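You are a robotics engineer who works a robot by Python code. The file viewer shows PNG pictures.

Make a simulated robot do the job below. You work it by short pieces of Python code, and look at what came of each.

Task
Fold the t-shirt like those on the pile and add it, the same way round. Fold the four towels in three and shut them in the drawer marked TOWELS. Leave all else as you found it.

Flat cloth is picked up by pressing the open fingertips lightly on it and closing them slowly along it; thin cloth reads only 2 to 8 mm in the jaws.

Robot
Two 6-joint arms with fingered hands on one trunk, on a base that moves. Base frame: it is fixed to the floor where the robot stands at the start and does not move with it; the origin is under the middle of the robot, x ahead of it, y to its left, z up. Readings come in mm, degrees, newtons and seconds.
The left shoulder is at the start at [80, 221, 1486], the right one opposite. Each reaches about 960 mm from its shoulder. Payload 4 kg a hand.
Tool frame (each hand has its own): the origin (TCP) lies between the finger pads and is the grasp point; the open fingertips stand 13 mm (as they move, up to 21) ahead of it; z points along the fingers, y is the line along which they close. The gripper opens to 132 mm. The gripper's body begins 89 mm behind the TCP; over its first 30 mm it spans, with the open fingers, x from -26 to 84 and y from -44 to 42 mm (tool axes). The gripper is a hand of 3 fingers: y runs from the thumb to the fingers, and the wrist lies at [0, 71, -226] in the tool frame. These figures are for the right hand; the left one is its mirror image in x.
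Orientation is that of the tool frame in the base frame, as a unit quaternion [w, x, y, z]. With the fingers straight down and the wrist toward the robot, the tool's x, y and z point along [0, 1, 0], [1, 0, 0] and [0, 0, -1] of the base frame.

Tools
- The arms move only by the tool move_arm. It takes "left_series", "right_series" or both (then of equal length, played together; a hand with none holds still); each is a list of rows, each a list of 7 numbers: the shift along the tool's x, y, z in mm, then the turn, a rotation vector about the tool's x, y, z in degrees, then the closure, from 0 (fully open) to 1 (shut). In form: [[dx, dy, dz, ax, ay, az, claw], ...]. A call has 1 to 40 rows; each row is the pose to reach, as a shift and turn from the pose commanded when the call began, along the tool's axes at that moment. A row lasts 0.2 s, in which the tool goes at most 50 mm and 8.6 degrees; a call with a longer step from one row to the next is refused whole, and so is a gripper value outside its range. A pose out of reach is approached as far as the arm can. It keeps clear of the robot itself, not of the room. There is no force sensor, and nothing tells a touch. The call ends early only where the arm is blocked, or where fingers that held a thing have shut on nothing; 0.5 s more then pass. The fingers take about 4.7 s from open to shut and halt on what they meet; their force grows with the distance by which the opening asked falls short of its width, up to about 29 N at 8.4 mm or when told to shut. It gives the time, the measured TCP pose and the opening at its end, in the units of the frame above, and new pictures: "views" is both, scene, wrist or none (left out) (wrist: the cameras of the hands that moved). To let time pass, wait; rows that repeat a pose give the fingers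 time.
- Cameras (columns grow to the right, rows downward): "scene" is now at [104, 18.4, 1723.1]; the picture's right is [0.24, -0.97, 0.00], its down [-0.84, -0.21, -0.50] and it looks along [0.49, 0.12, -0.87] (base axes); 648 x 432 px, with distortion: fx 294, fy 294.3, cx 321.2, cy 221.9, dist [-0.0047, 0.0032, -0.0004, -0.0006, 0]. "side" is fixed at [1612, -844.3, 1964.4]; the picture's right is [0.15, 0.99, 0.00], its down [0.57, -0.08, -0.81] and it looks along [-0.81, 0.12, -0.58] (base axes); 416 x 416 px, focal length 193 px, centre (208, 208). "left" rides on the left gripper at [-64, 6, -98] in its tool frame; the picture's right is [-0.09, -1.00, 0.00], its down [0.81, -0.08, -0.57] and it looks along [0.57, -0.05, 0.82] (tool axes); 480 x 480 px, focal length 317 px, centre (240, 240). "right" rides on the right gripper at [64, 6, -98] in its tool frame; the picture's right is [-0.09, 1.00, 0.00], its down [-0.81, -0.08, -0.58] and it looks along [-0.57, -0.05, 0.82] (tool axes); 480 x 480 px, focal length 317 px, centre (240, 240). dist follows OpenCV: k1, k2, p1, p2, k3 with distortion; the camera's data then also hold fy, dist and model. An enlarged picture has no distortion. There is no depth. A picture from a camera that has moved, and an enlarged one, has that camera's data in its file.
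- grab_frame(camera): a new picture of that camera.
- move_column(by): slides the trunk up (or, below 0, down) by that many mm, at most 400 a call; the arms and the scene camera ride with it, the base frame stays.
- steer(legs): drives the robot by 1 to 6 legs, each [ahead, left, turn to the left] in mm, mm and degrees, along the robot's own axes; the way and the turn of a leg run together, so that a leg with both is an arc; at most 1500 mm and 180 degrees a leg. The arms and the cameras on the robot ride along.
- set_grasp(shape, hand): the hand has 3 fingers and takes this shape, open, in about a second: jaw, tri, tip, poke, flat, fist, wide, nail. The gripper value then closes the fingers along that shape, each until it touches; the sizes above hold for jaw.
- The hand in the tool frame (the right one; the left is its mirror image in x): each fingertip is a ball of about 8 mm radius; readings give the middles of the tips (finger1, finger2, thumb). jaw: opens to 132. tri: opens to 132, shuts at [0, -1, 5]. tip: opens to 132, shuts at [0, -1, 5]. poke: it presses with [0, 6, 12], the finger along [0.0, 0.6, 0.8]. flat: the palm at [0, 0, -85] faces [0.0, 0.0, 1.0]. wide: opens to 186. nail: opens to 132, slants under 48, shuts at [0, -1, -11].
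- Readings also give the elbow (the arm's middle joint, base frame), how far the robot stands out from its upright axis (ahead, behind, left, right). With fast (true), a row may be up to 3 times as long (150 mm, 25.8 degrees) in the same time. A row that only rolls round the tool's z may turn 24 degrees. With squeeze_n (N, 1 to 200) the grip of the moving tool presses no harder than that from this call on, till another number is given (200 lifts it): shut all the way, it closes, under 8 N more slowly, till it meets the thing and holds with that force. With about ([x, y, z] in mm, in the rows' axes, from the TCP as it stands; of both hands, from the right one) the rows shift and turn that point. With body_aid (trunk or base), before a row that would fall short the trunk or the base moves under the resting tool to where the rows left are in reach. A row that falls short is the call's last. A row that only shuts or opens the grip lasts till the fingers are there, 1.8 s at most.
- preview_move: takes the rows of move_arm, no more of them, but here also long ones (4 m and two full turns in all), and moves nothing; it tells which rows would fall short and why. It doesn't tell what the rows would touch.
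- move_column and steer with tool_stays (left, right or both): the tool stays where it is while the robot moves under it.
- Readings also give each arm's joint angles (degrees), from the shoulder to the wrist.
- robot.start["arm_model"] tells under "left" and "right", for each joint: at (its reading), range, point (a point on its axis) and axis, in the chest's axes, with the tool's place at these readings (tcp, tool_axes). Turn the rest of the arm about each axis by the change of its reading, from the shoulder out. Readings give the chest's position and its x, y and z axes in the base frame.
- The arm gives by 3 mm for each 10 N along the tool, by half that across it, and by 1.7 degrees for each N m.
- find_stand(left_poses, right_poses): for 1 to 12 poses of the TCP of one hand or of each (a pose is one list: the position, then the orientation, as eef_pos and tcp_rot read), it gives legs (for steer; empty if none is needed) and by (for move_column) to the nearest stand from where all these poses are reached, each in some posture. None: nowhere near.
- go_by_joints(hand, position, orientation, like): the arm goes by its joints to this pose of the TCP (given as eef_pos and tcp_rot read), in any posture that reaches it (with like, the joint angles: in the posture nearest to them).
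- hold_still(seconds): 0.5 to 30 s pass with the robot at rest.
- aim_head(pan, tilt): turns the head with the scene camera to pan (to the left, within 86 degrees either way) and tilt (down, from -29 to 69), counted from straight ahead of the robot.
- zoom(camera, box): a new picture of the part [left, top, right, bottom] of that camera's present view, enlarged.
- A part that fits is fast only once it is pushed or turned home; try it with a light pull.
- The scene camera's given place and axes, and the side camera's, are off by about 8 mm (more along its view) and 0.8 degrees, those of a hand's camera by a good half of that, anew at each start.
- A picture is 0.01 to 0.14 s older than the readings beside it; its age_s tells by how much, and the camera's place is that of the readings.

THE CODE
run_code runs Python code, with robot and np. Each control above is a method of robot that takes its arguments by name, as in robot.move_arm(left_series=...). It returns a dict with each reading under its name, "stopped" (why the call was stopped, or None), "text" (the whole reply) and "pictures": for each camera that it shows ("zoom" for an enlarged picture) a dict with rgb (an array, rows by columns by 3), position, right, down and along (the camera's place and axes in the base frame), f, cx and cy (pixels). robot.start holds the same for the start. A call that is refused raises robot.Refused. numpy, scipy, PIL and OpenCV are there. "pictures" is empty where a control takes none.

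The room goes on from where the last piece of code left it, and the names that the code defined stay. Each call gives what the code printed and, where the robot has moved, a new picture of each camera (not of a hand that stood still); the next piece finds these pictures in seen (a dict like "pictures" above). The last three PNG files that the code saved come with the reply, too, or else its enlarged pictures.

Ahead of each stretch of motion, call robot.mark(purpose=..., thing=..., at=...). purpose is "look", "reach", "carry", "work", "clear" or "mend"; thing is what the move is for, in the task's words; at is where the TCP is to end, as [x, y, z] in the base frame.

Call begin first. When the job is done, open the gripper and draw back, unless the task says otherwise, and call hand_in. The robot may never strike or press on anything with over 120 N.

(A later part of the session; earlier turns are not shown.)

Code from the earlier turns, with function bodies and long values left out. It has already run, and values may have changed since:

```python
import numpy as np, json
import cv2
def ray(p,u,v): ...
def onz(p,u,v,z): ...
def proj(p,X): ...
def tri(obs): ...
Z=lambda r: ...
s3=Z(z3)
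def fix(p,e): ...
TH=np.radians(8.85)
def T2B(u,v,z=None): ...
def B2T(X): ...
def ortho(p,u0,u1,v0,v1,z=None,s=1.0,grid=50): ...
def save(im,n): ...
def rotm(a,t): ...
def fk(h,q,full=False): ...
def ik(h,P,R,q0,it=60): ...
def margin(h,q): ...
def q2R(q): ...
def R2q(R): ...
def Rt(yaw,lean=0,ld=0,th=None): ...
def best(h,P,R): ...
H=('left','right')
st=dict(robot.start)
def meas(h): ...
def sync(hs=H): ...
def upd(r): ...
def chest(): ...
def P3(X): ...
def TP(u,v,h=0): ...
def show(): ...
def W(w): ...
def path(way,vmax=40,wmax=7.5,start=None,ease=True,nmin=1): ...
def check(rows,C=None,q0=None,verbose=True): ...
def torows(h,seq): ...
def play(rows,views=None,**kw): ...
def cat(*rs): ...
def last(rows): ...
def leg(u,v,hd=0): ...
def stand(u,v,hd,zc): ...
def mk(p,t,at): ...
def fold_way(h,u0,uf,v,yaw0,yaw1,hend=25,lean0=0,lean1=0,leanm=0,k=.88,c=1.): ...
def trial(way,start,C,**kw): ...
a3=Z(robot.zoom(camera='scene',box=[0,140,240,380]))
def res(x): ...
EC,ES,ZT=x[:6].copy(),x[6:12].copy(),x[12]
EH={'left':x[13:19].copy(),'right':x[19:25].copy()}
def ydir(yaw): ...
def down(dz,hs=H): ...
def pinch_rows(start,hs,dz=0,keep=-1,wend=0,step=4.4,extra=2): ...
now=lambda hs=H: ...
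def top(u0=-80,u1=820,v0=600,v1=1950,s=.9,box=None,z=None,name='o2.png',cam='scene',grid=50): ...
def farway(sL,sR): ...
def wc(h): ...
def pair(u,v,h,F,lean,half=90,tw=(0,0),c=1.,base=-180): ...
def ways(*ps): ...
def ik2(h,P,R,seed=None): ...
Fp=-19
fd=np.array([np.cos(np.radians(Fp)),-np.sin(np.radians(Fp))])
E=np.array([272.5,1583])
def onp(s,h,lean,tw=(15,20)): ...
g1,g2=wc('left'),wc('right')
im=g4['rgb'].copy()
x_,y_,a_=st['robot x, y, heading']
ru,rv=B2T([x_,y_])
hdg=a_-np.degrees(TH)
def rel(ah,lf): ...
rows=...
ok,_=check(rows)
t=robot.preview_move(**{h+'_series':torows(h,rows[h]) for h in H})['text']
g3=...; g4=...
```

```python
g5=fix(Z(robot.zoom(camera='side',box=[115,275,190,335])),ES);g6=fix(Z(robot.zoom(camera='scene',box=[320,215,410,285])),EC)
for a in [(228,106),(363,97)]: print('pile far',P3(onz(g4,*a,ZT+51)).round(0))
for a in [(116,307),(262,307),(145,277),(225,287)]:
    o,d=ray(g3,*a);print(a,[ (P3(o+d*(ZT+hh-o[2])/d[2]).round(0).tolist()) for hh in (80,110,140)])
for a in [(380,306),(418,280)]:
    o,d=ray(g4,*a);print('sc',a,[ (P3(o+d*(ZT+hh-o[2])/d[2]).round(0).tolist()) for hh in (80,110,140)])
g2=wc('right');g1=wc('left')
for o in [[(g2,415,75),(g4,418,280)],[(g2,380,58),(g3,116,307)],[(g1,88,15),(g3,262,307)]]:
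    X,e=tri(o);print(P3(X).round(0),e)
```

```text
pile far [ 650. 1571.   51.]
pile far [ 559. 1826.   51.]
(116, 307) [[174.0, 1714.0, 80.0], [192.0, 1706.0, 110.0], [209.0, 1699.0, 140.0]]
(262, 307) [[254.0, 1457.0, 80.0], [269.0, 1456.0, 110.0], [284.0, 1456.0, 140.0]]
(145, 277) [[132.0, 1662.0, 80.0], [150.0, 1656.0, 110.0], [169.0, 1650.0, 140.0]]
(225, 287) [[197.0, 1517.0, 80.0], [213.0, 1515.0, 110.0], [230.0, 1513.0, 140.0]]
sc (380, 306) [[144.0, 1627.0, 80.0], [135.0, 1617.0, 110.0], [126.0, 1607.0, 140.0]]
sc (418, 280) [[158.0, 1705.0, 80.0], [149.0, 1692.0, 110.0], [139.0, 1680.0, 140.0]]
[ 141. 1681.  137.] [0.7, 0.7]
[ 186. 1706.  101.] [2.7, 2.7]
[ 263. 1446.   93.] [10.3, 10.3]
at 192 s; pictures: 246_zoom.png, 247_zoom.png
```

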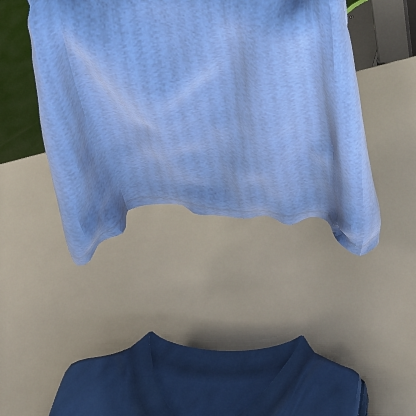

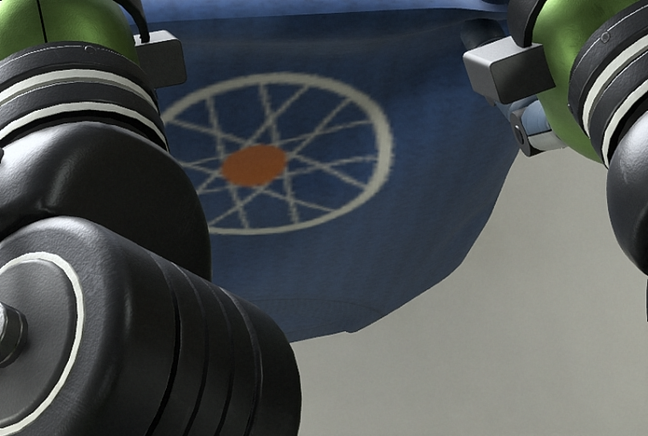

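```python
def onp(s,h,lean,tw=(5,15),c=1.,half=92): return pair(*(E+fd*s),h,Fp,lean,half,tw=tw,c=c)
sync()
rows=path(ways(onp(-160,372,32)),vmax=20);ok,_=check(rows)
t=robot.preview_move(**{h+'_series':torows(h,rows[h]) for h in H})['text'];print(t[:100])
if ok and t.startswith('every'):
    r=play(rows)
    x_,y_,a_=st['robot x, y, heading'];ruv=B2T([x_,y_])+fd*180
    r=upd(robot.steer(legs=[leg(*ruv,-25)]));sync();show()
    rows=path(ways(onp(110,287,26),onp(170,230,18)),vmax=20);ok,_=check(rows)
    g3=fix(Z(robot.zoom(camera='side',box=[90,250,230,390])),ES);g4=fix(Z(robot.zoom(camera='scene',box=[240,150,450,350])),EC)
```

```text
left n 7 bad [] margin 19 dq 2 elbow h 412 end q [-51, -10, 0, 125, -59, -73, -122]
right n 7 bad [] margin 8 dq 2 elbow h 417 end q [-4, -24, 0, 137, 16, -43, 156]
arm-arm 184
every row is in reach
left fingertips at the last pose, as now bent (base frame): [[968.0, -932.0, 1
left uvh [ 323.1 1502.2  371. ] err [0. 0. 0.] w 11.2 tips [[-11.9, 9.5, 3.0], [11.6, 9.0, 2.9], [-0.2, -7.3, 1.7]] q [-51, -10, 0, 126, -60, -74, -122]
right uvh [ 263.6 1675.9  371.1] err [0. 0. 0.] w 11.9 tips [[11.8, 9.0, 3.6], [-11.6, 9.3, 4.9], [0.3, -8.2, 0.1]] q [-4, -25, 0, 137, 16, -42, 156]
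robot uv [ -82. 1327.] hd -24.6 chest 1585.4 t 196.1
left n 13 bad [] margin 22 dq 4 elbow h 412 end q [-29, 8, 0, 89, -41, -53, -127]
right n 13 bad [] margin 11 dq 4 elbow h 411 end q [-5, 3, 0, 95, 16, -42, 156]
arm-arm 184
at 196 s; pictures: scene, right, left, side, 253_zoom.png, 254_zoom.png
```

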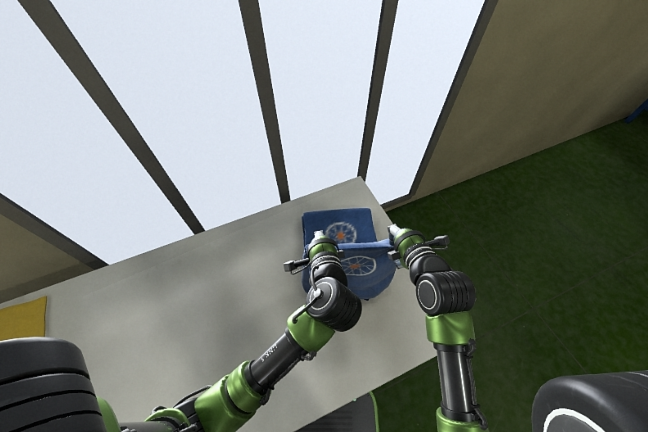

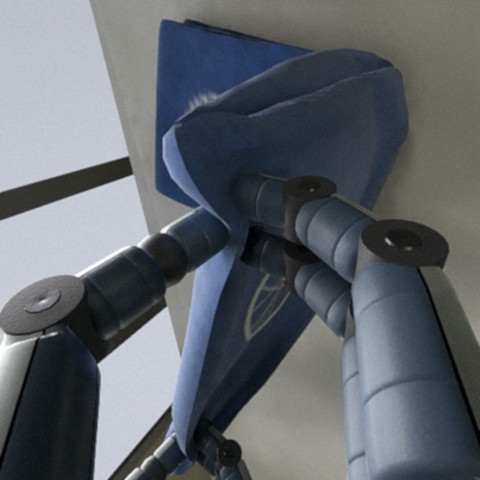

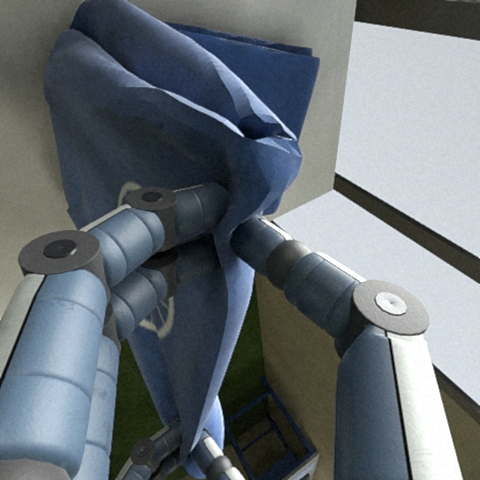

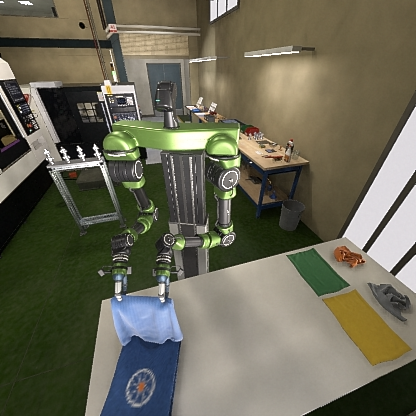

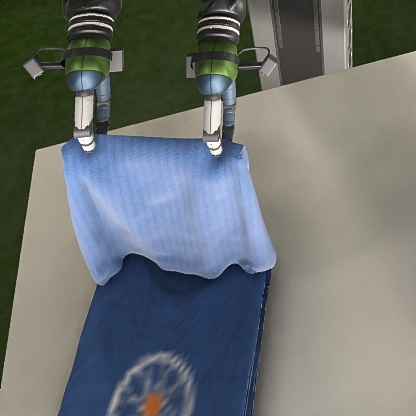

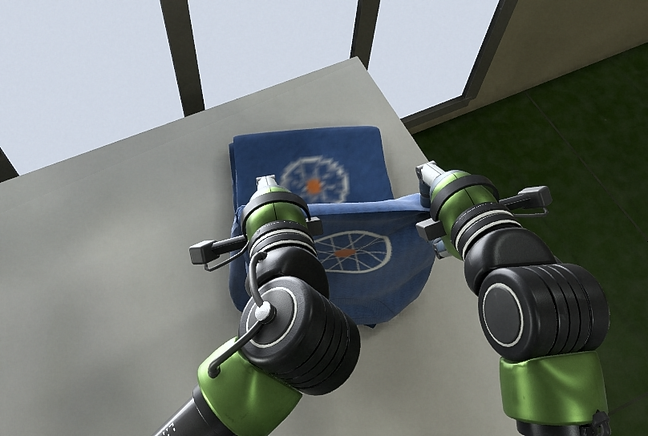

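```python
g5=fix(Z(robot.zoom(camera='side',box=[112,300,188,365])),ES)
g6=fix(Z(robot.zoom(camera='left',box=[20,0,220,200])),EH['left']);g7=fix(Z(robot.zoom(camera='right',box=[260,0,440,180])),EH['right'])
def sl(X):
    d=B2T(X)-E;return np.array([d@fd,d@np.array([-fd[1],fd[0]]),X[2]-ZT]).round(0)
for a in [(103,285),(270,270),(215,277),(135,255),(180,272)]:
    o,d=ray(g3,*a);print(a,[sl(o+d*(ZT+hh-o[2])/d[2]).tolist() for hh in (55,75)])
for a in [(372,327),(410,305)]:
    o,d=ray(g4,*a);print('sc',a,[sl(o+d*(ZT+hh-o[2])/d[2]).tolist() for hh in (35,60)])
```

```text
(103, 285) [[94.0, 130.0, 55.0], [100.0, 122.0, 75.0]]
(270, 270) [[63.0, -144.0, 55.0], [70.0, -147.0, 75.0]]
(215, 277) [[76.0, -53.0, 55.0], [83.0, -58.0, 75.0]]
(135, 255) [[48.0, 92.0, 55.0], [55.0, 85.0, 75.0]]
(180, 272) [[71.0, 7.0, 55.0], [78.0, 2.0, 75.0]]
sc (372, 327) [[-14.0, 60.0, 35.0], [-21.0, 55.0, 60.0]]
sc (410, 305) [[15.0, 126.0, 35.0], [7.0, 120.0, 60.0]]
at 198 s; pictures: 256_zoom.png, 257_zoom.png, 258_zoom.png
```

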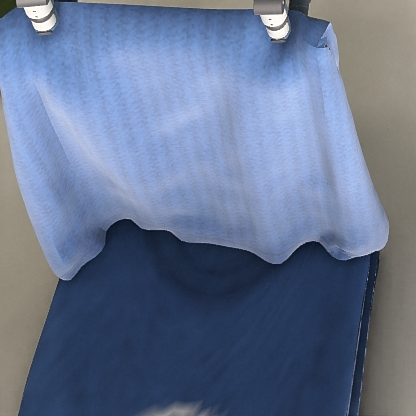

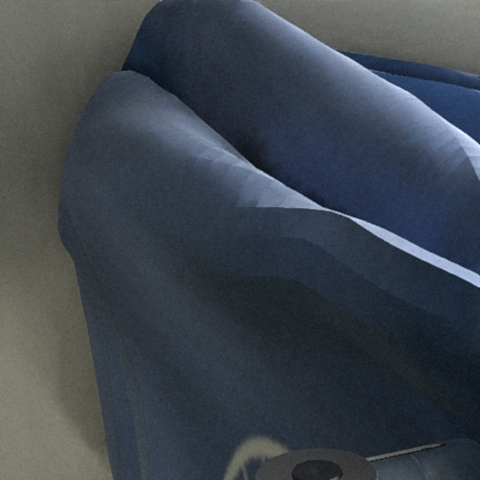

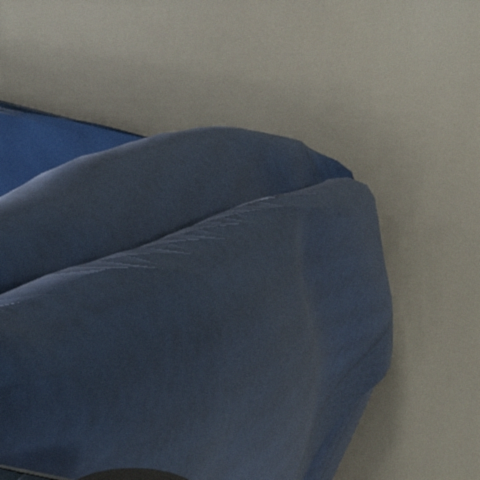

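```python
rows=path(ways(onp(110,305,26),onp(190,222,16)),vmax=20);ok,_=check(rows)
if ok:
    r=play(rows);show()
    g3=fix(Z(robot.zoom(camera='side',box=[80,280,216,416])),ES);g4=fix(Z(robot.zoom(camera='scene',box=[260,170,430,330])),EC)
```

```text
left n 14 bad [] margin 22 dq 4 elbow h 412 end q [-27, 11, 0, 83, -39, -52, -129]
right n 14 bad [] margin 11 dq 5 elbow h 411 end q [-5, 7, 0, 89, 15, -42, 157]
arm-arm 184
left uvh [ 481.6 1557.7  222.4] err [-0.5  0.1  0.4] w 11.2 tips [[-11.9, 9.5, 3.0], [11.6, 9.0, 2.9], [0.3, -7.5, -0.1]] q [-28, 11, 0, 84, -39, -53, -129]
right uvh [ 421.4 1732.2  222.8] err [-0.7 -0.4  0.8] w 11.9 tips [[11.8, 9.0, 3.6], [-12.2, 10.6, 3.9], [0.3, -8.2, 0.1]] q [-5, 6, 0, 90, 16, -42, 156]
robot uv [ -83. 1326.] hd -24.6 chest 1585.4 t 202.2
at 202 s; pictures: scene, right, left, side, 260_zoom.png, 261_zoom.png
```

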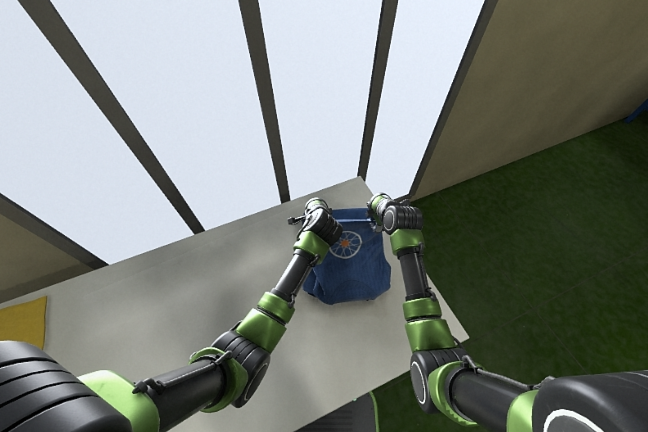

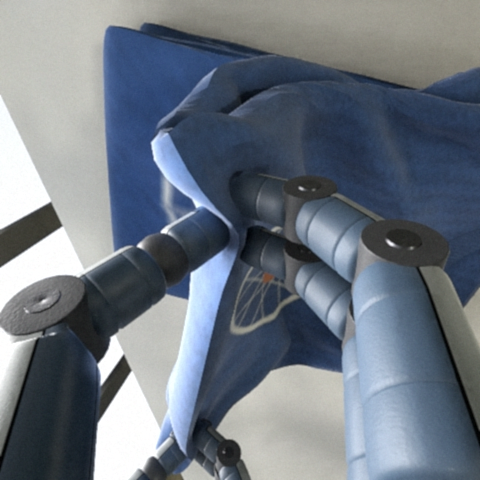

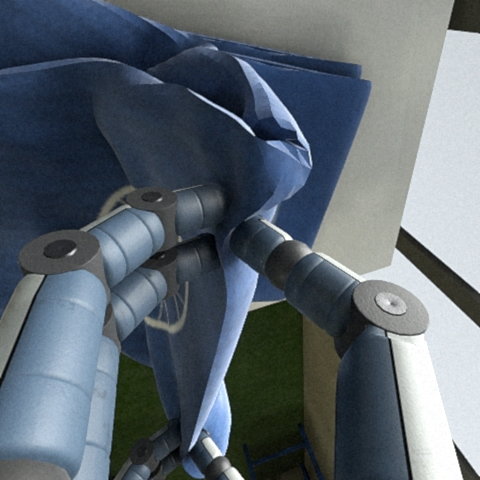

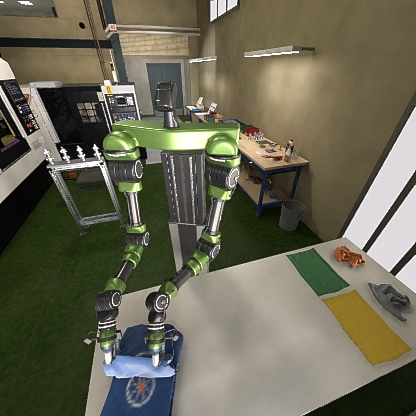

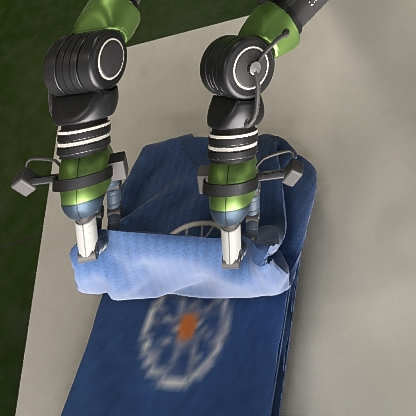

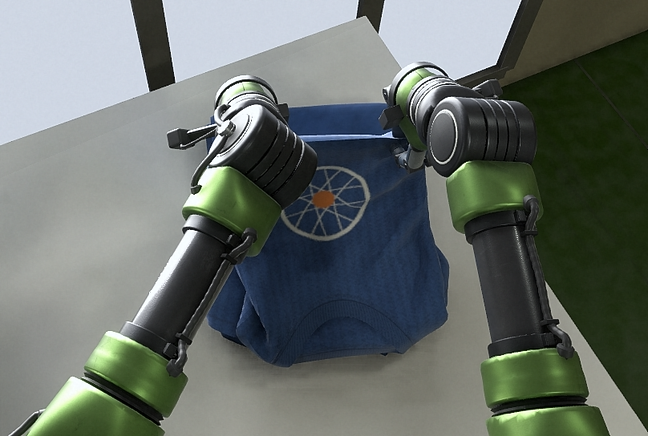

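```python
pile=[(297,1512),(248,1654),(265,1723),(560,1826),(649,1570),(353,1464)]
def pileview(p,name,z=70,s=1.8):
    u0,u1,v0,v1=190,720,1400,1880
    im=ortho(p,u0,u1,v0,v1,z=ZT+z,s=s,grid=0);im=np.clip(im*1.3,0,255).astype(np.uint8)
    pts=np.array([[(v-v0)*s,(u1-u)*s] for u,v in pile],np.int32);cv2.polylines(im,[pts],True,(255,60,60),1)
    save(im,name);return im
a=pileview(g4,'o1.png');b=pileview(g3,'o2.png')
save(np.clip(Z(robot.zoom(camera='scene',box=[295,250,400,315]))['rgb']*1.5,0,255).astype(np.uint8),'o3.png')
```

```text
at 202 s; pictures: o1.png, o2.png, o3.png
```

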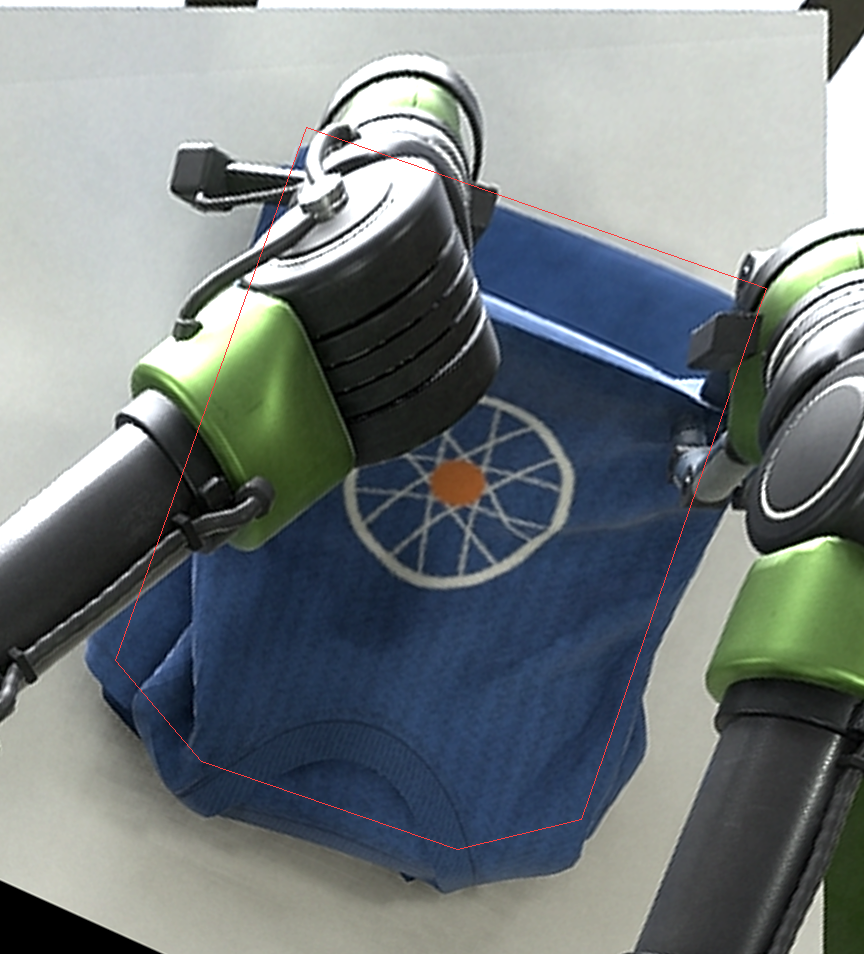

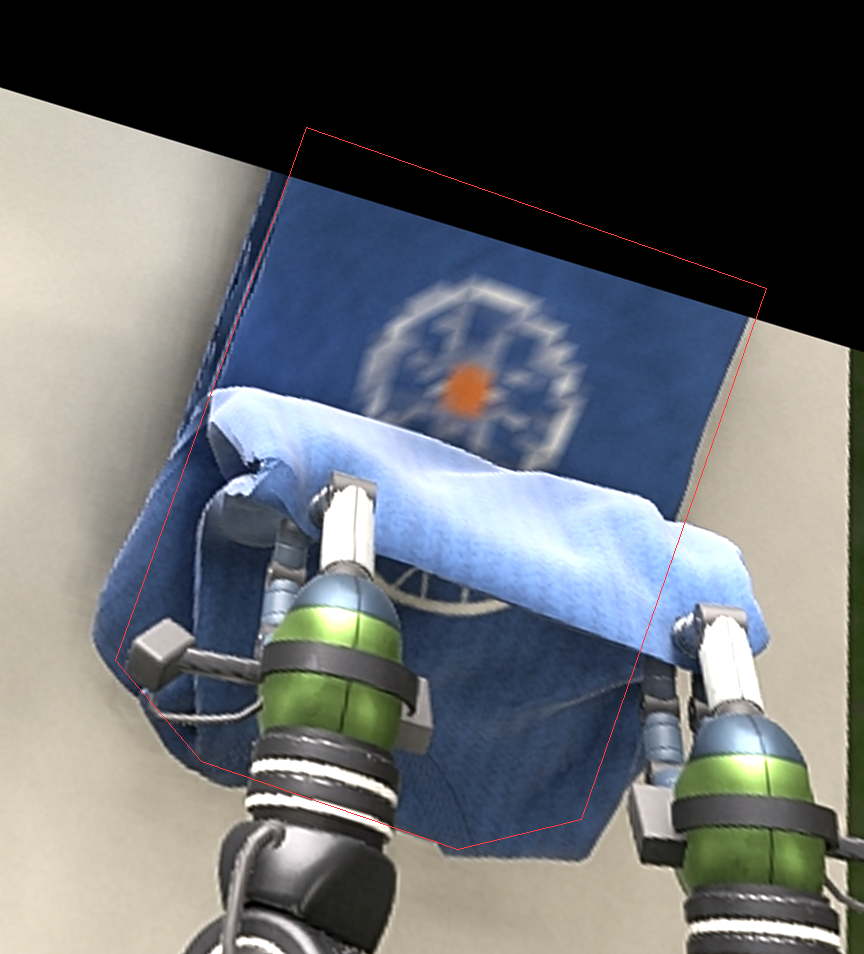

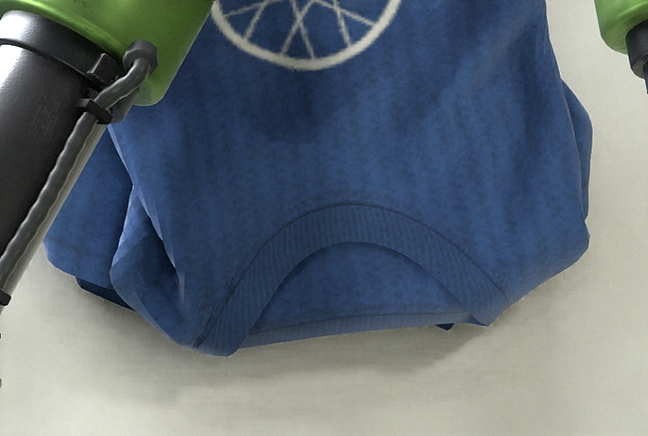

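```python
r=upd(robot.move_column(by=-200,tool_stays='both'));sync()
rows=path(ways(onp(275,150,6),onp(336,92,-6)),vmax=20);ok,_=check(rows)
t=robot.preview_move(**{h+'_series':torows(h,rows[h]) for h in H})['text'];print(t[:100])
if ok and t.startswith('every'):
    r=play(rows);show()
    g4=fix(Z(robot.zoom(camera='scene',box=[250,130,450,330])),EC);pileview(g4,'o1.png')
```

```text
left n 12 bad [] margin 23 dq 12 elbow h 249 end q [-16, 53, 0, 31, -19, -55, -146]
right n 12 bad [] margin 7 dq 12 elbow h 239 end q [-5, 52, 0, 33, 12, -53, 160]
arm-arm 184
every row is in reach
left fingertips at the last pose, as now bent (base frame): [[1451.0, -1019.0,
left uvh [ 620.  1606.    91.6] err [-0.1 -0.6 -0.4] w 11.2 tips [[-11.9, 9.5, 3.0], [11.5, 9.4, 3.7], [0.3, -7.5, -0.1]] q [-17, 52, 0, 34, -18, -56, -147]
right uvh [ 560.6 1780.1   92. ] err [ 0.5 -0.7 -0. ] w 11.9 tips [[12.9, 10.4, 3.0], [-12.2, 10.6, 3.9], [-0.5, -6.7, -0.4]] q [-5, 51, 0, 36, 12, -55, 160]
robot uv [ -83. 1326.] hd -24.6 chest 1386.5 t 208.9
at 209 s; pictures: scene, right, left, side, o1.png
```

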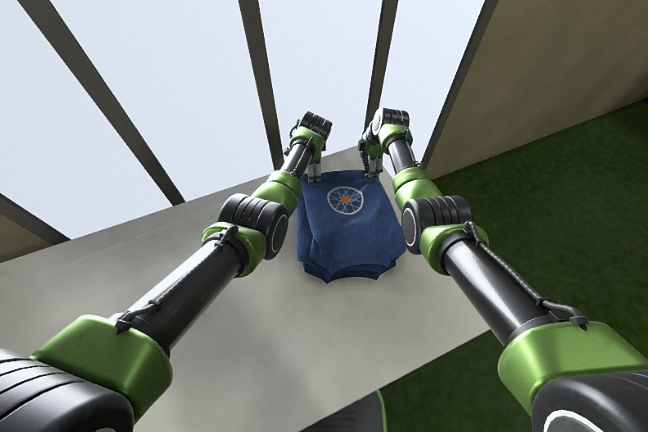

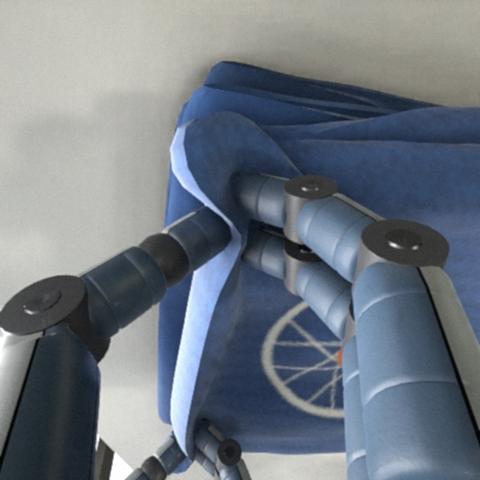

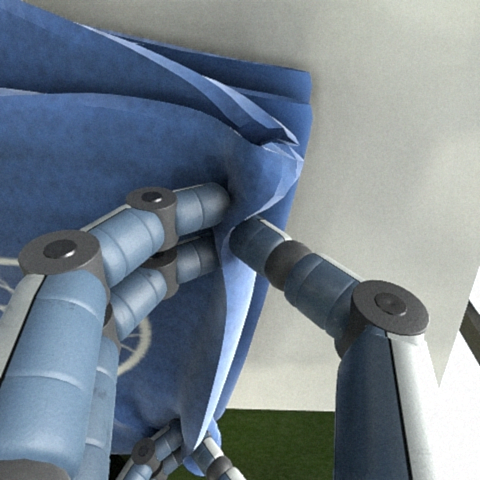

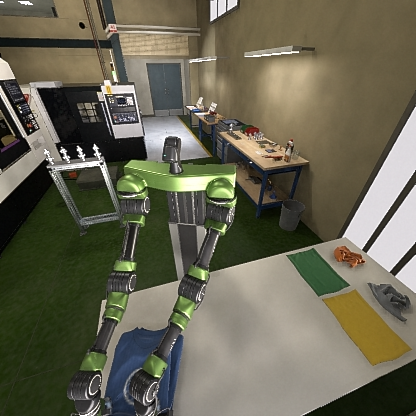

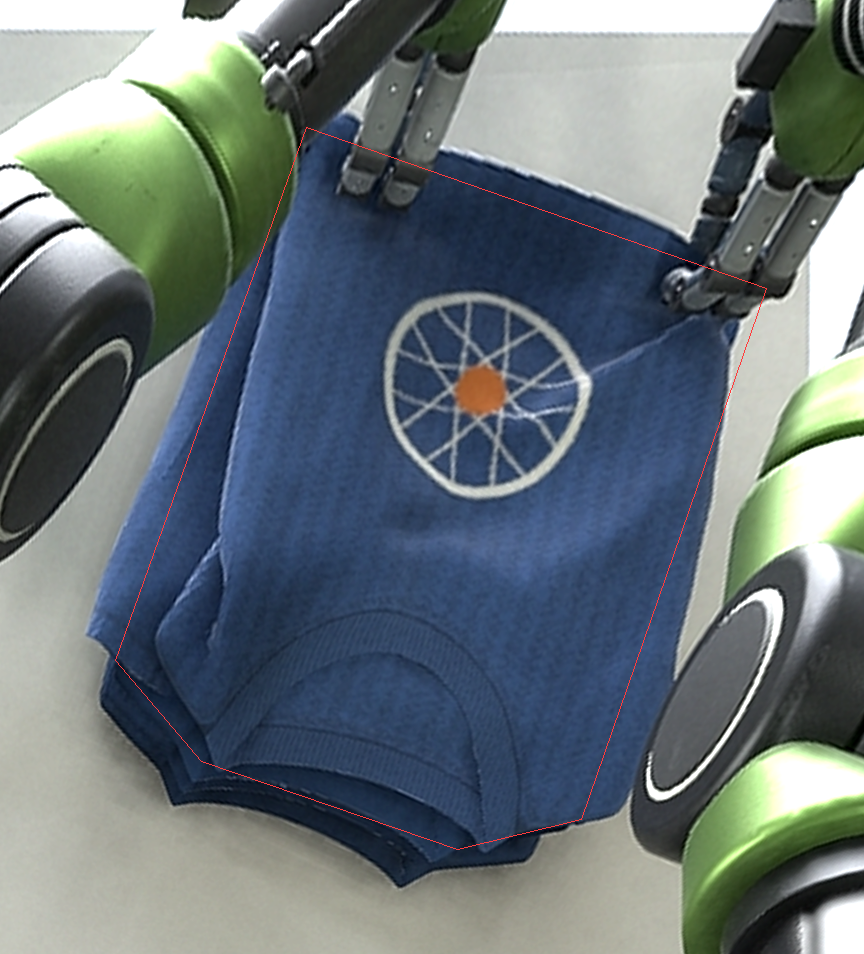

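```python
r0=path(ways(onp(338,85,-8)),vmax=8)
mk('clear','t-shirt',TP(*(E+fd*350),170))
r1=path(ways(onp(352,90,-4,c=W(44))),ease=False,nmin=7,start=last(r0))
rows=cat(r0,r1);ok,_=check(rows)
if ok: r=play(rows);show()
```

```text
left n 11 bad [] margin 10 dq 9 elbow h 399 end q [-16, 58, 0, 22, -21, -48, -143]
right n 11 bad [] margin 12 dq 7 elbow h 392 end q [-5, 56, 0, 25, 14, -47, 159]
arm-arm 184
left uvh [ 636.2 1612.5   88.7] err [ 1.2 -1.7 -1.3] w 43.9 tips [[-12.5, 30.2, 4.4], [11.5, 30.7, 4.5], [0.4, -30.3, 3.7]] q [-16, 56, 0, 25, -21, -50, -144]
right uvh [ 576.9 1786.1   88.7] err [ 1.7 -1.3 -1.3] w 45.4 tips [[12.5, 33.9, 5.4], [-11.5, 29.9, 5.1], [0.0, -31.2, 3.2]] q [-5, 56, 0, 26, 13, -48, 159]
robot uv [ -83. 1326.] hd -24.6 chest 1385.8 t 211.8
at 212 s; pictures: scene, right, left, side
```

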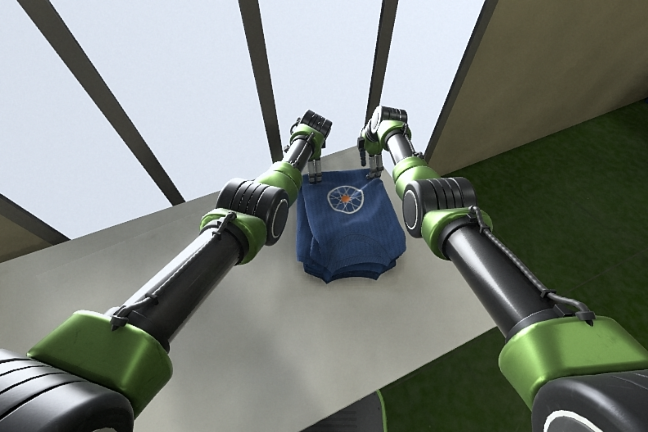

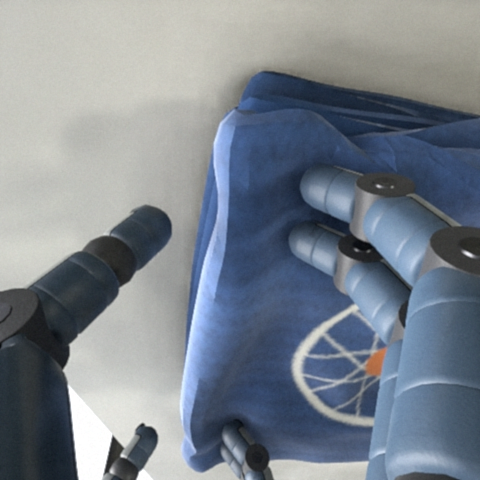

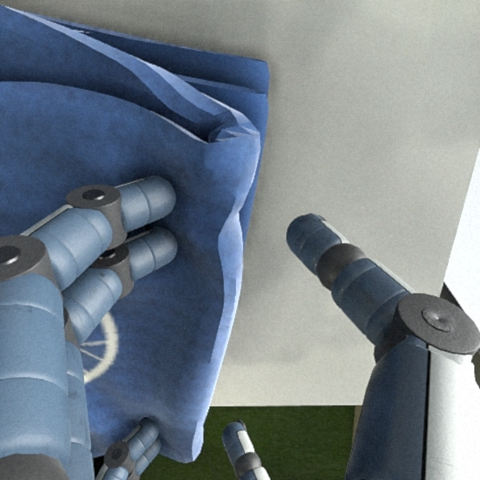

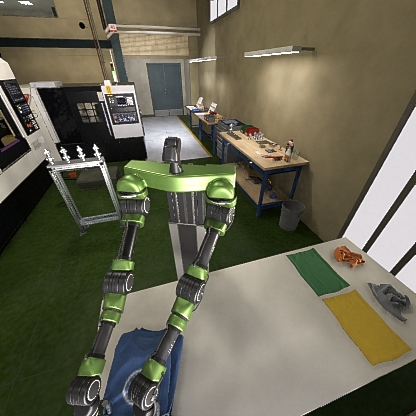

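```python
g1,g2=wc('left'),wc('right')
for o in [[(g1,258,135),(g2,190,468)],[(g1,196,460),(g2,228,118)]]:
    X,e=tri(o);print(sl(X),e)
for hh in (70,80,90,100):
    print(hh,[sl(onz(g1,*a,ZT+hh)).tolist() for a in [(238,215),(228,300)]],[sl(onz(g2,*a,ZT+hh)).tolist() for a in [(218,180),(197,300)]])
for h in H:
    P,R=meas(h);print([sl(P+R@np.array(t)) for t in st[h+'_fingertips']])
```

```text
[ 353. -129.   88.] [1.2, 1.2]
[359. 130.  81.] [0.8, 0.8]
70 [[353.0, -90.0, 70.0], [357.0, -39.0, 70.0]] [[360.0, 103.0, 70.0], [362.0, 35.0, 70.0]]
80 [[353.0, -96.0, 80.0], [356.0, -49.0, 80.0]] [[361.0, 108.0, 80.0], [362.0, 45.0, 80.0]]
90 [[353.0, -101.0, 90.0], [356.0, -59.0, 90.0]] [[361.0, 112.0, 90.0], [363.0, 55.0, 90.0]]
100 [[352.0, -107.0, 100.0], [355.0, -70.0, 100.0]] [[362.0, 117.0, 100.0], [364.0, 66.0, 100.0]]
[array([ 322., -100.,   87.]), array([324., -76.,  86.]), array([383., -93.,  83.])]
[array([324., 114.,  86.]), array([322.,  90.,  86.]), array([384.,  85.,  83.])]
at 213 s; pictures: none, as the robot has not moved
```

```python
x_,y_,a_=st['robot x, y, heading'];ru,rv=B2T([x_,y_]);hdg=a_-np.degrees(TH)
p1=onp(345,150,4,c=W(40))
way={'left':[p1['left'],(TP(*rel(540,120),165),Rt(hdg-100,22,hdg),W(30)),(TP(*rel(480,170),160),Rt(hdg-30,42,hdg),W(24)),(TP(*rel(440,170),150),Rt(hdg+40,42,hdg),W(22)),(TP(*rel(400,130),120),Rt(hdg+105,25,hdg),W(22))],
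     'right':[p1['right'],(TP(*rel(620,-170),160),Rt(hdg-145,12,hdg),W(30)),(TP(*rel(540,-170),150),Rt(hdg-130,18,hdg),W(24)),(TP(*rel(460,-150),135),Rt(hdg-115,22,hdg),W(22)),(TP(*rel(400,-130),120),Rt(hdg-105,25,hdg),W(22))]}
rows=path(way,vmax=40,wmax=8);ok,_=check(rows)
a3f=fix(a3,EC);s3f=fix(s3,EC)
for n,o in [('hL',[(s3f,263,369),(a3f,161,402)]),('hR',[(s3f,346,377),(a3f,243,405)]),('footL',[(s3f,265,352),(a3f,170,381)]),('footR',[(s3f,346,360),(a3f,252,383)])]:
    X,e=tri(o);print(n,P3(X).round(0),e)
```

```text
left n 39 bad [(15, 9), (16, 18), (17, 25), (18, 29), (19, 32), (20, 34), (21, 41), (22, 43), (23, 41), (24, 35), (25, 26), (26, 12)] margin 0 dq 16 elbow h 212 end q [-5, -25, 0, 135, 37, -74, 103]
right n 39 bad [] margin 10 dq 16 elbow h 211 end q [-7, -25, 0, 135, 36, -73, 104]
arm-arm 184
hL [ -30.  258. -115.] [0.9, 0.9]
hR [ -33.  408. -112.] [1.0, 1.0]
footL [   5.  258. -116.] [0.6, 0.6]
footR [   4.  407. -118.] [0.6, 0.6]
at 213 s; pictures: none, as the robot has not moved
```

```python
rows=path(ways(onp(340,140,4,c=W(40))),vmax=25);ok,_=check(rows)
r=play(rows)
r=upd(robot.move_column(by=150));sync()
mk('reach','green towel',TP(45,360,20))
way={'left':[(TP(*rel(540,130),215),Rt(hdg-100,22,hdg),W(30)),(TP(*rel(460,180),170),Rt(hdg-30,36,hdg),W(24)),(TP(*rel(400,170),140),Rt(hdg+40,34,hdg),W(22)),(TP(*rel(340,125),110),Rt(hdg+100,18,hdg),W(22))],
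     'right':[(TP(*rel(600,-190),220),Rt(hdg-145,12,hdg),W(30)),(TP(*rel(500,-190),175),Rt(hdg-130,16,hdg),W(24)),(TP(*rel(410,-160),140),Rt(hdg-115,18,hdg),W(22)),(TP(*rel(340,-125),110),Rt(hdg-100,18,hdg),W(22))]}
rows=path(way,vmax=40,wmax=8);ok,_=check(rows)
g4=fix(Z(robot.zoom(camera='scene',box=[270,170,430,330])),EC);pileview(g4,'o1.png')
```

```text
left n 5 bad [] margin 24 dq 10 elbow h 338 end q [-18, 43, 0, 57, -22, -61, -148]
right n 5 bad [] margin 10 dq 10 elbow h 332 end q [-5, 42, 0, 60, 12, -59, 162]
arm-arm 184
left n 37 bad [] margin 10 dq 8 elbow h 361 end q [-7, -30, 0, 114, 42, -61, 87]
right n 37 bad [] margin 11 dq 6 elbow h 361 end q [-10, -30, 0, 114, 41, -59, 89]
arm-arm 191
at 217 s; pictures: scene, right, left, side, o1.png
```

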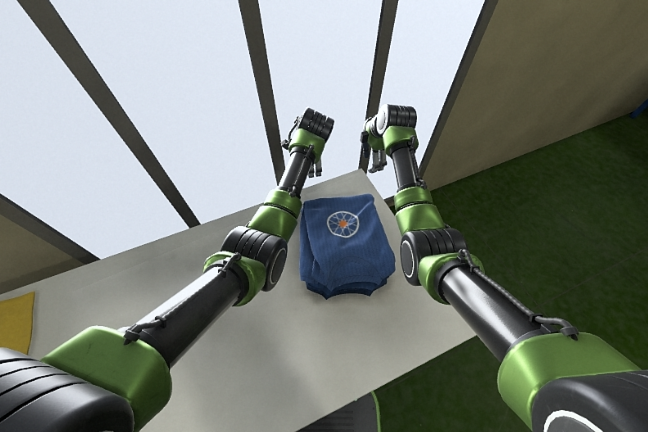

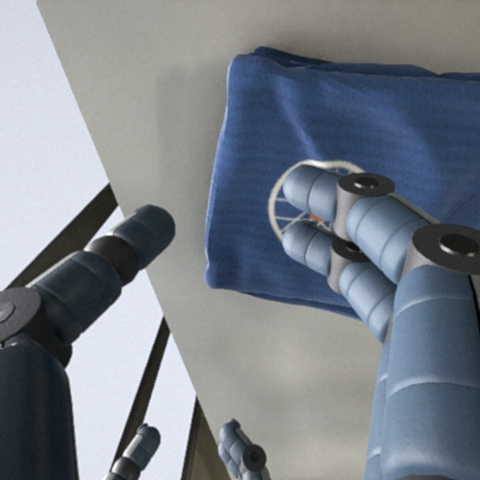

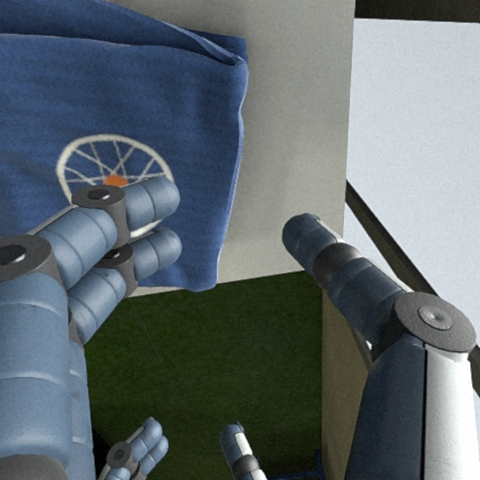

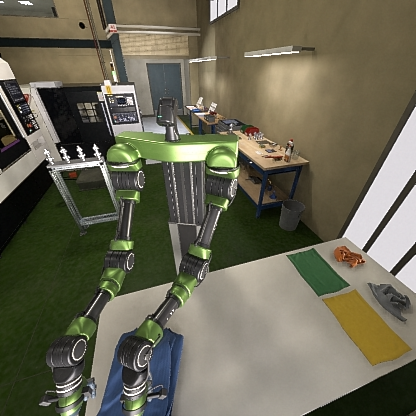

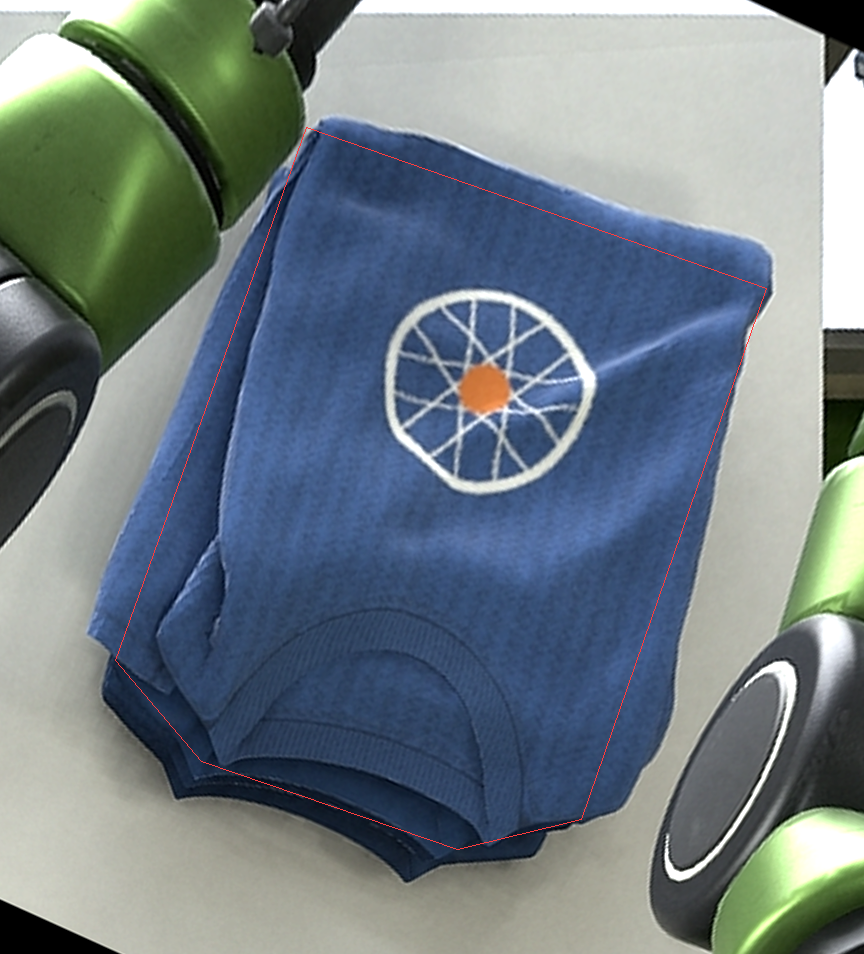

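```python
ld_=np.array([-fd[1],fd[0]])
def sq(s,latL,latR,h,lean=0,w=100):
    return {'left':(TP(*(E+fd*s+ld_*latL),h),Rt(Fp-180,lean,Fp),W(w)),'right':(TP(*(E+fd*s+ld_*latR),h),Rt(Fp-173,lean,Fp),W(w))}
mk('work','t-shirt on the pile',TP(*(E+fd*120+ld_*153),60))
r1=path(ways(sq(150,-185,185,150,w=85),sq(120,-192,192,60)),vmax=35)
r2=path(ways(sq(120,-158,152,60)),vmax=8,start=last(r1))
r3=path(ways(sq(120,-180,176,66),sq(100,-190,190,150,w=80)),vmax=25,start=last(r2))
rws=cat(r1,r2,r3);ok,_=check(rws)
t=robot.preview_move(**{h+'_series':torows(h,rws[h]) for h in H})['text'];print(t[:100])
if ok and t.startswith('every'):
    r=play(rws);show()
    g4=fix(Z(robot.zoom(camera='scene',box=[270,170,430,330])),EC);pileview(g4,'o1.png');pileview(fix(Z(robot.zoom(camera='side',box=[80,296,200,416])),ES),'o2.png')
```

```text
left n 27 bad [] margin 16 dq 8 elbow h 363 end q [-17, -1, 0, 99, -16, -62, -154]
right n 27 bad [] margin 10 dq 7 elbow h 366 end q [8, 4, 0, 94, 15, -61, 157]
arm-arm 196
every row is in reach
left fingertips at the last pose, as now bent (base frame): [[1218.0, -877.0, 
left uvh [ 429.2 1435.3  149.9] err [ 0.2  0.6 -0.1] w 80.6 tips [[-13.2, 48.2, 6.0], [11.6, 47.5, 4.7], [-0.3, -49.2, 3.9]] q [-17, -1, 0, 99, -16, -61, -154]
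right uvh [ 304.6 1794.   150.8] err [-0.7  1.1  0.8] w 81.4 tips [[11.4, 48.3, 5.5], [-12.1, 47.9, 6.0], [-0.1, -49.2, 4.4]] q [8, 3, 0, 95, 14, -61, 157]
robot uv [ -83. 1326.] hd -24.6 chest 1535.2 t 222.5
at 222 s; pictures: scene, right, left, side, o1.png, o2.png
```

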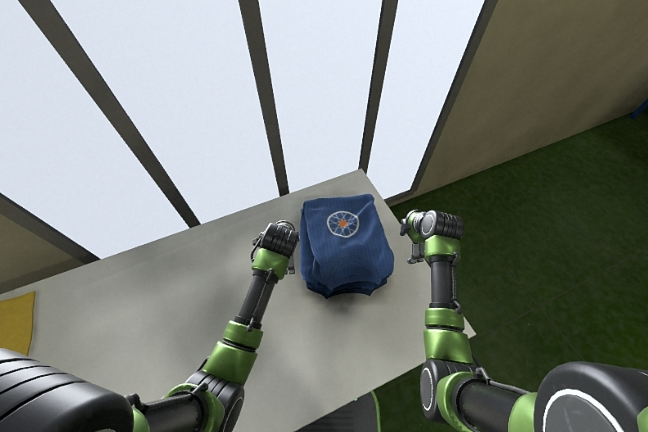

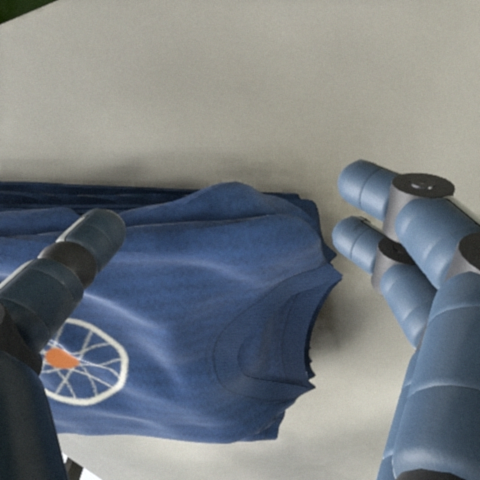

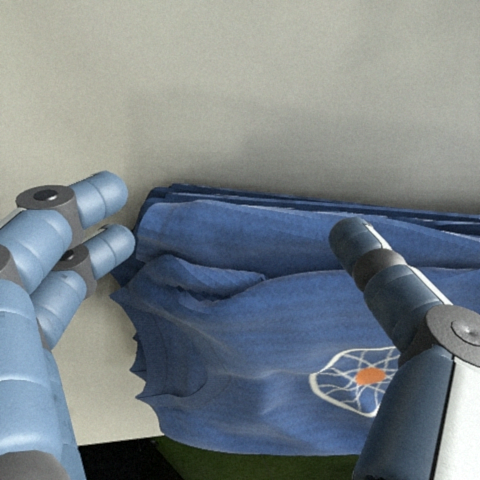

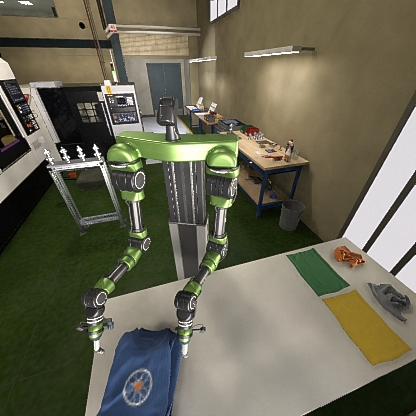

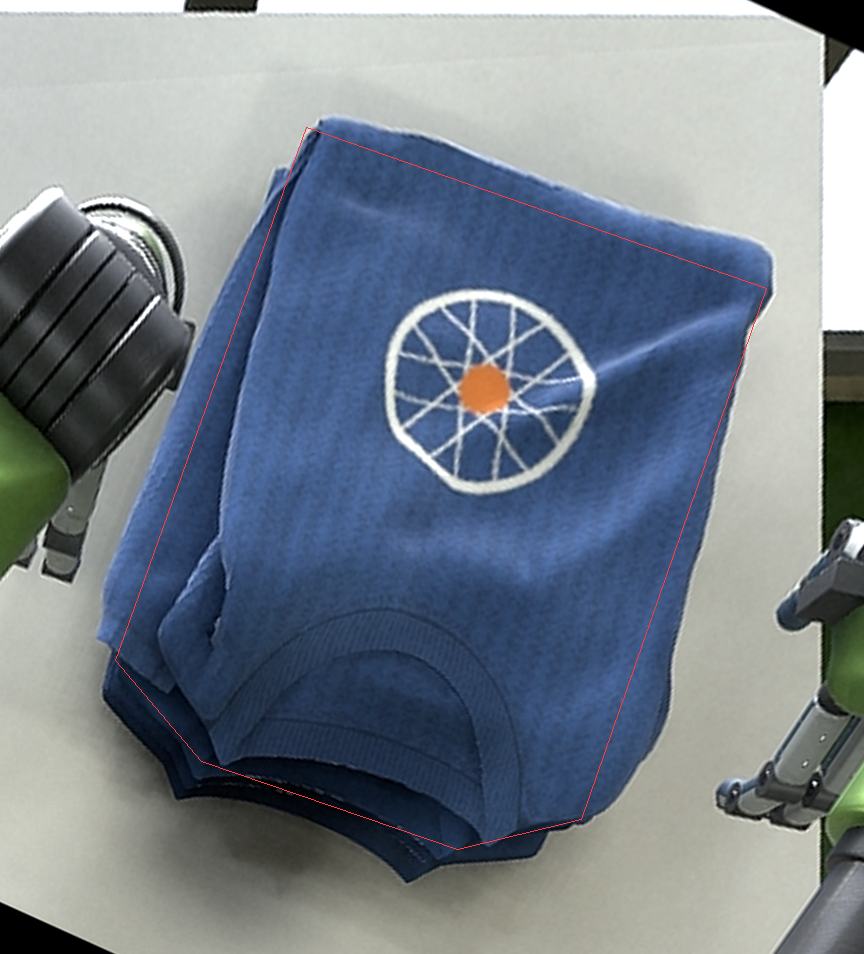

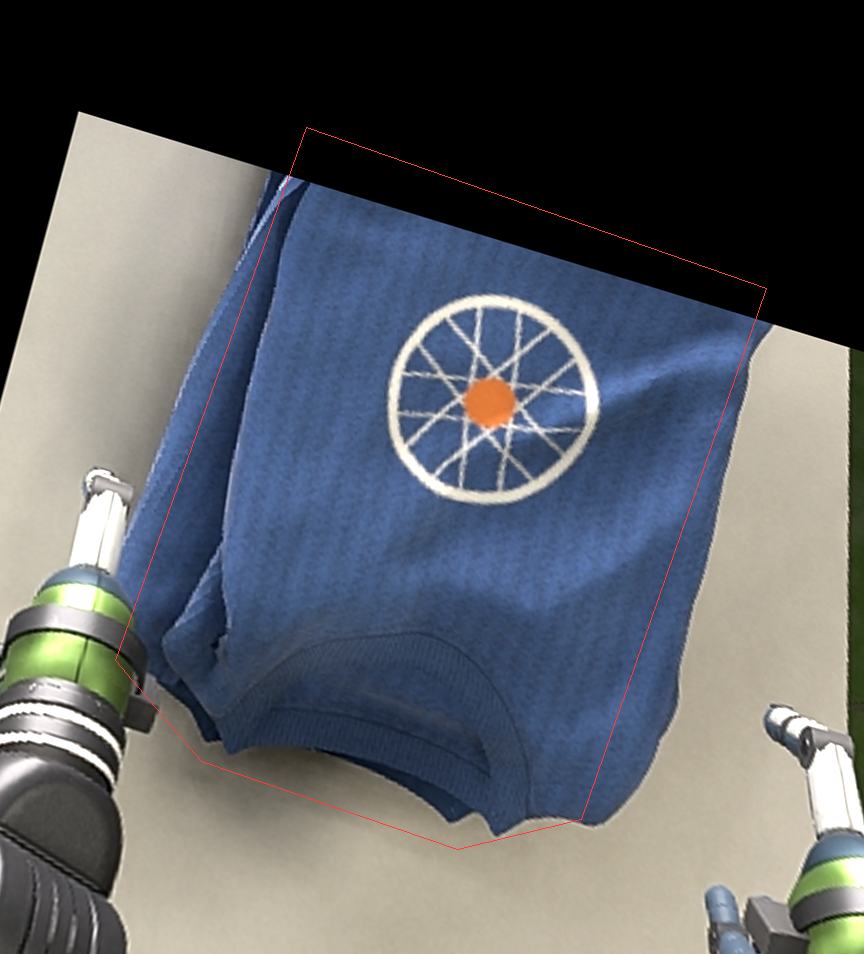

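```python
g1,g2=wc('left'),wc('right')
for hh in (60,70,80):
    print(hh,'L',[sl(onz(g1,*a,ZT+hh)).tolist() for a in [(160,203),(235,197),(320,212),(450,230)]],'R',[sl(onz(g2,*a,ZT+hh)).tolist() for a in [(235,183),(280,200),(170,202),(50,208)]])
sd=fix(Z(robot.zoom(camera='side',box=[80,296,200,416])),ES)
print('dot',sl(tri([(g1,370,377),(g2,60,357)])[0]),'collar R',sl(tri([(g2,342,277),(g1,133,393)])[0]),'collar L',sl(tri([(g1,110,295),(g2,316,388)])[0]))
print('dome',[sl(onz(g2,200,435,ZT+hh)) for hh in (70,80,90)],[sl(onz(g1,250,454,ZT+hh)) for hh in (70,80,90,100)])
```

```text
60 L [[52.0, -153.0, 60.0], [102.0, -161.0, 60.0], [160.0, -155.0, 60.0], [256.0, -148.0, 60.0]] R [[98.0, 165.0, 60.0], [67.0, 154.0, 60.0], [142.0, 150.0, 60.0], [224.0, 144.0, 60.0]]
70 L [[55.0, -158.0, 70.0], [101.0, -166.0, 70.0], [157.0, -160.0, 70.0], [247.0, -154.0, 70.0]] R [[98.0, 170.0, 70.0], [69.0, 159.0, 70.0], [139.0, 156.0, 70.0], [217.0, 150.0, 70.0]]
80 L [[57.0, -164.0, 80.0], [101.0, -172.0, 80.0], [153.0, -166.0, 80.0], [239.0, -160.0, 80.0]] R [[98.0, 175.0, 80.0], [71.0, 164.0, 80.0], [137.0, 161.0, 80.0], [211.0, 155.0, 80.0]]
dot [245.   7.  80.] collar R [10. 85. 59.] collar L [  8. -68.  64.]
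dome [array([ 135., -164.,   70.]), array([ 133., -141.,   80.]), array([ 131., -118.,   90.])] [array([150., 201.,  70.]), array([147., 176.,  80.]), array([144., 150.,  90.]), array([141., 124., 100.])]
at 222 s; pictures: 284_zoom.png
```

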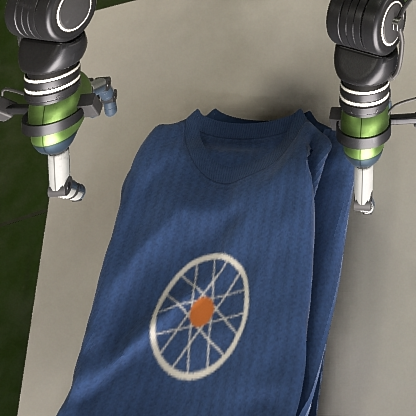

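```python
def sq2(latL,latR,h):
    return {'left':(TP(*(E+fd*150+ld_*latL),h),Rt(Fp-184),W(80)),'right':(TP(*(E+fd*108+ld_*latR),h),Rt(Fp-168),W(28))}
r1=path(ways(sq2(-192,192,100),sq2(-190,190,58)),vmax=30)
r2=path(ways(sq2(-160,157,58),sq2(-156,153,71),sq2(-140,137,72)),vmax=8,start=last(r1))
r3=path(ways(sq2(-165,162,76),sq2(-190,190,150)),vmax=25,start=last(r2))
rws=cat(r1,r2,r3);ok,_=check(rws)
t=robot.preview_move(**{h+'_series':torows(h,rws[h]) for h in H})['text'];print(t[:100])
if ok and t.startswith('every'):
    r=play(rws);show()
    g4=fix(Z(robot.zoom(camera='scene',box=[270,170,430,330])),EC);pileview(g4,'o1.png');pileview(fix(Z(robot.zoom(camera='side',box=[80,296,200,416])),ES),'o2.png')
```

```text
left n 30 bad [] margin 10 dq 5 elbow h 363 end q [-14, 7, 0, 91, -11, -59, -162]
right n 30 bad [] margin 16 dq 5 elbow h 366 end q [8, 5, 0, 92, 19, -62, 151]
arm-arm 280
every row is in reach
left fingertips at the last pose, as now bent (base frame): [[1250.0, -879.0, 
left uvh [ 476.4 1452.2  150.5] err [0.2 0.  0.5] w 80.3 tips [[-13.2, 48.2, 6.0], [11.6, 47.5, 4.7], [-0.3, -49.2, 3.9]] q [-14, 6, 0, 92, -12, -59, -162]
right uvh [ 312.4 1796.6  151.1] err [-0.5  1.2  1.1] w 28.4 tips [[11.8, 22.5, 5.4], [-12.0, 22.0, 4.3], [-0.6, -22.5, 4.5]] q [8, 5, 0, 93, 18, -62, 151]
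robot uv [ -83. 1326.] hd -24.6 chest 1535.2 t 229.1
at 229 s; pictures: scene, right, left, side, o1.png, o2.png
```

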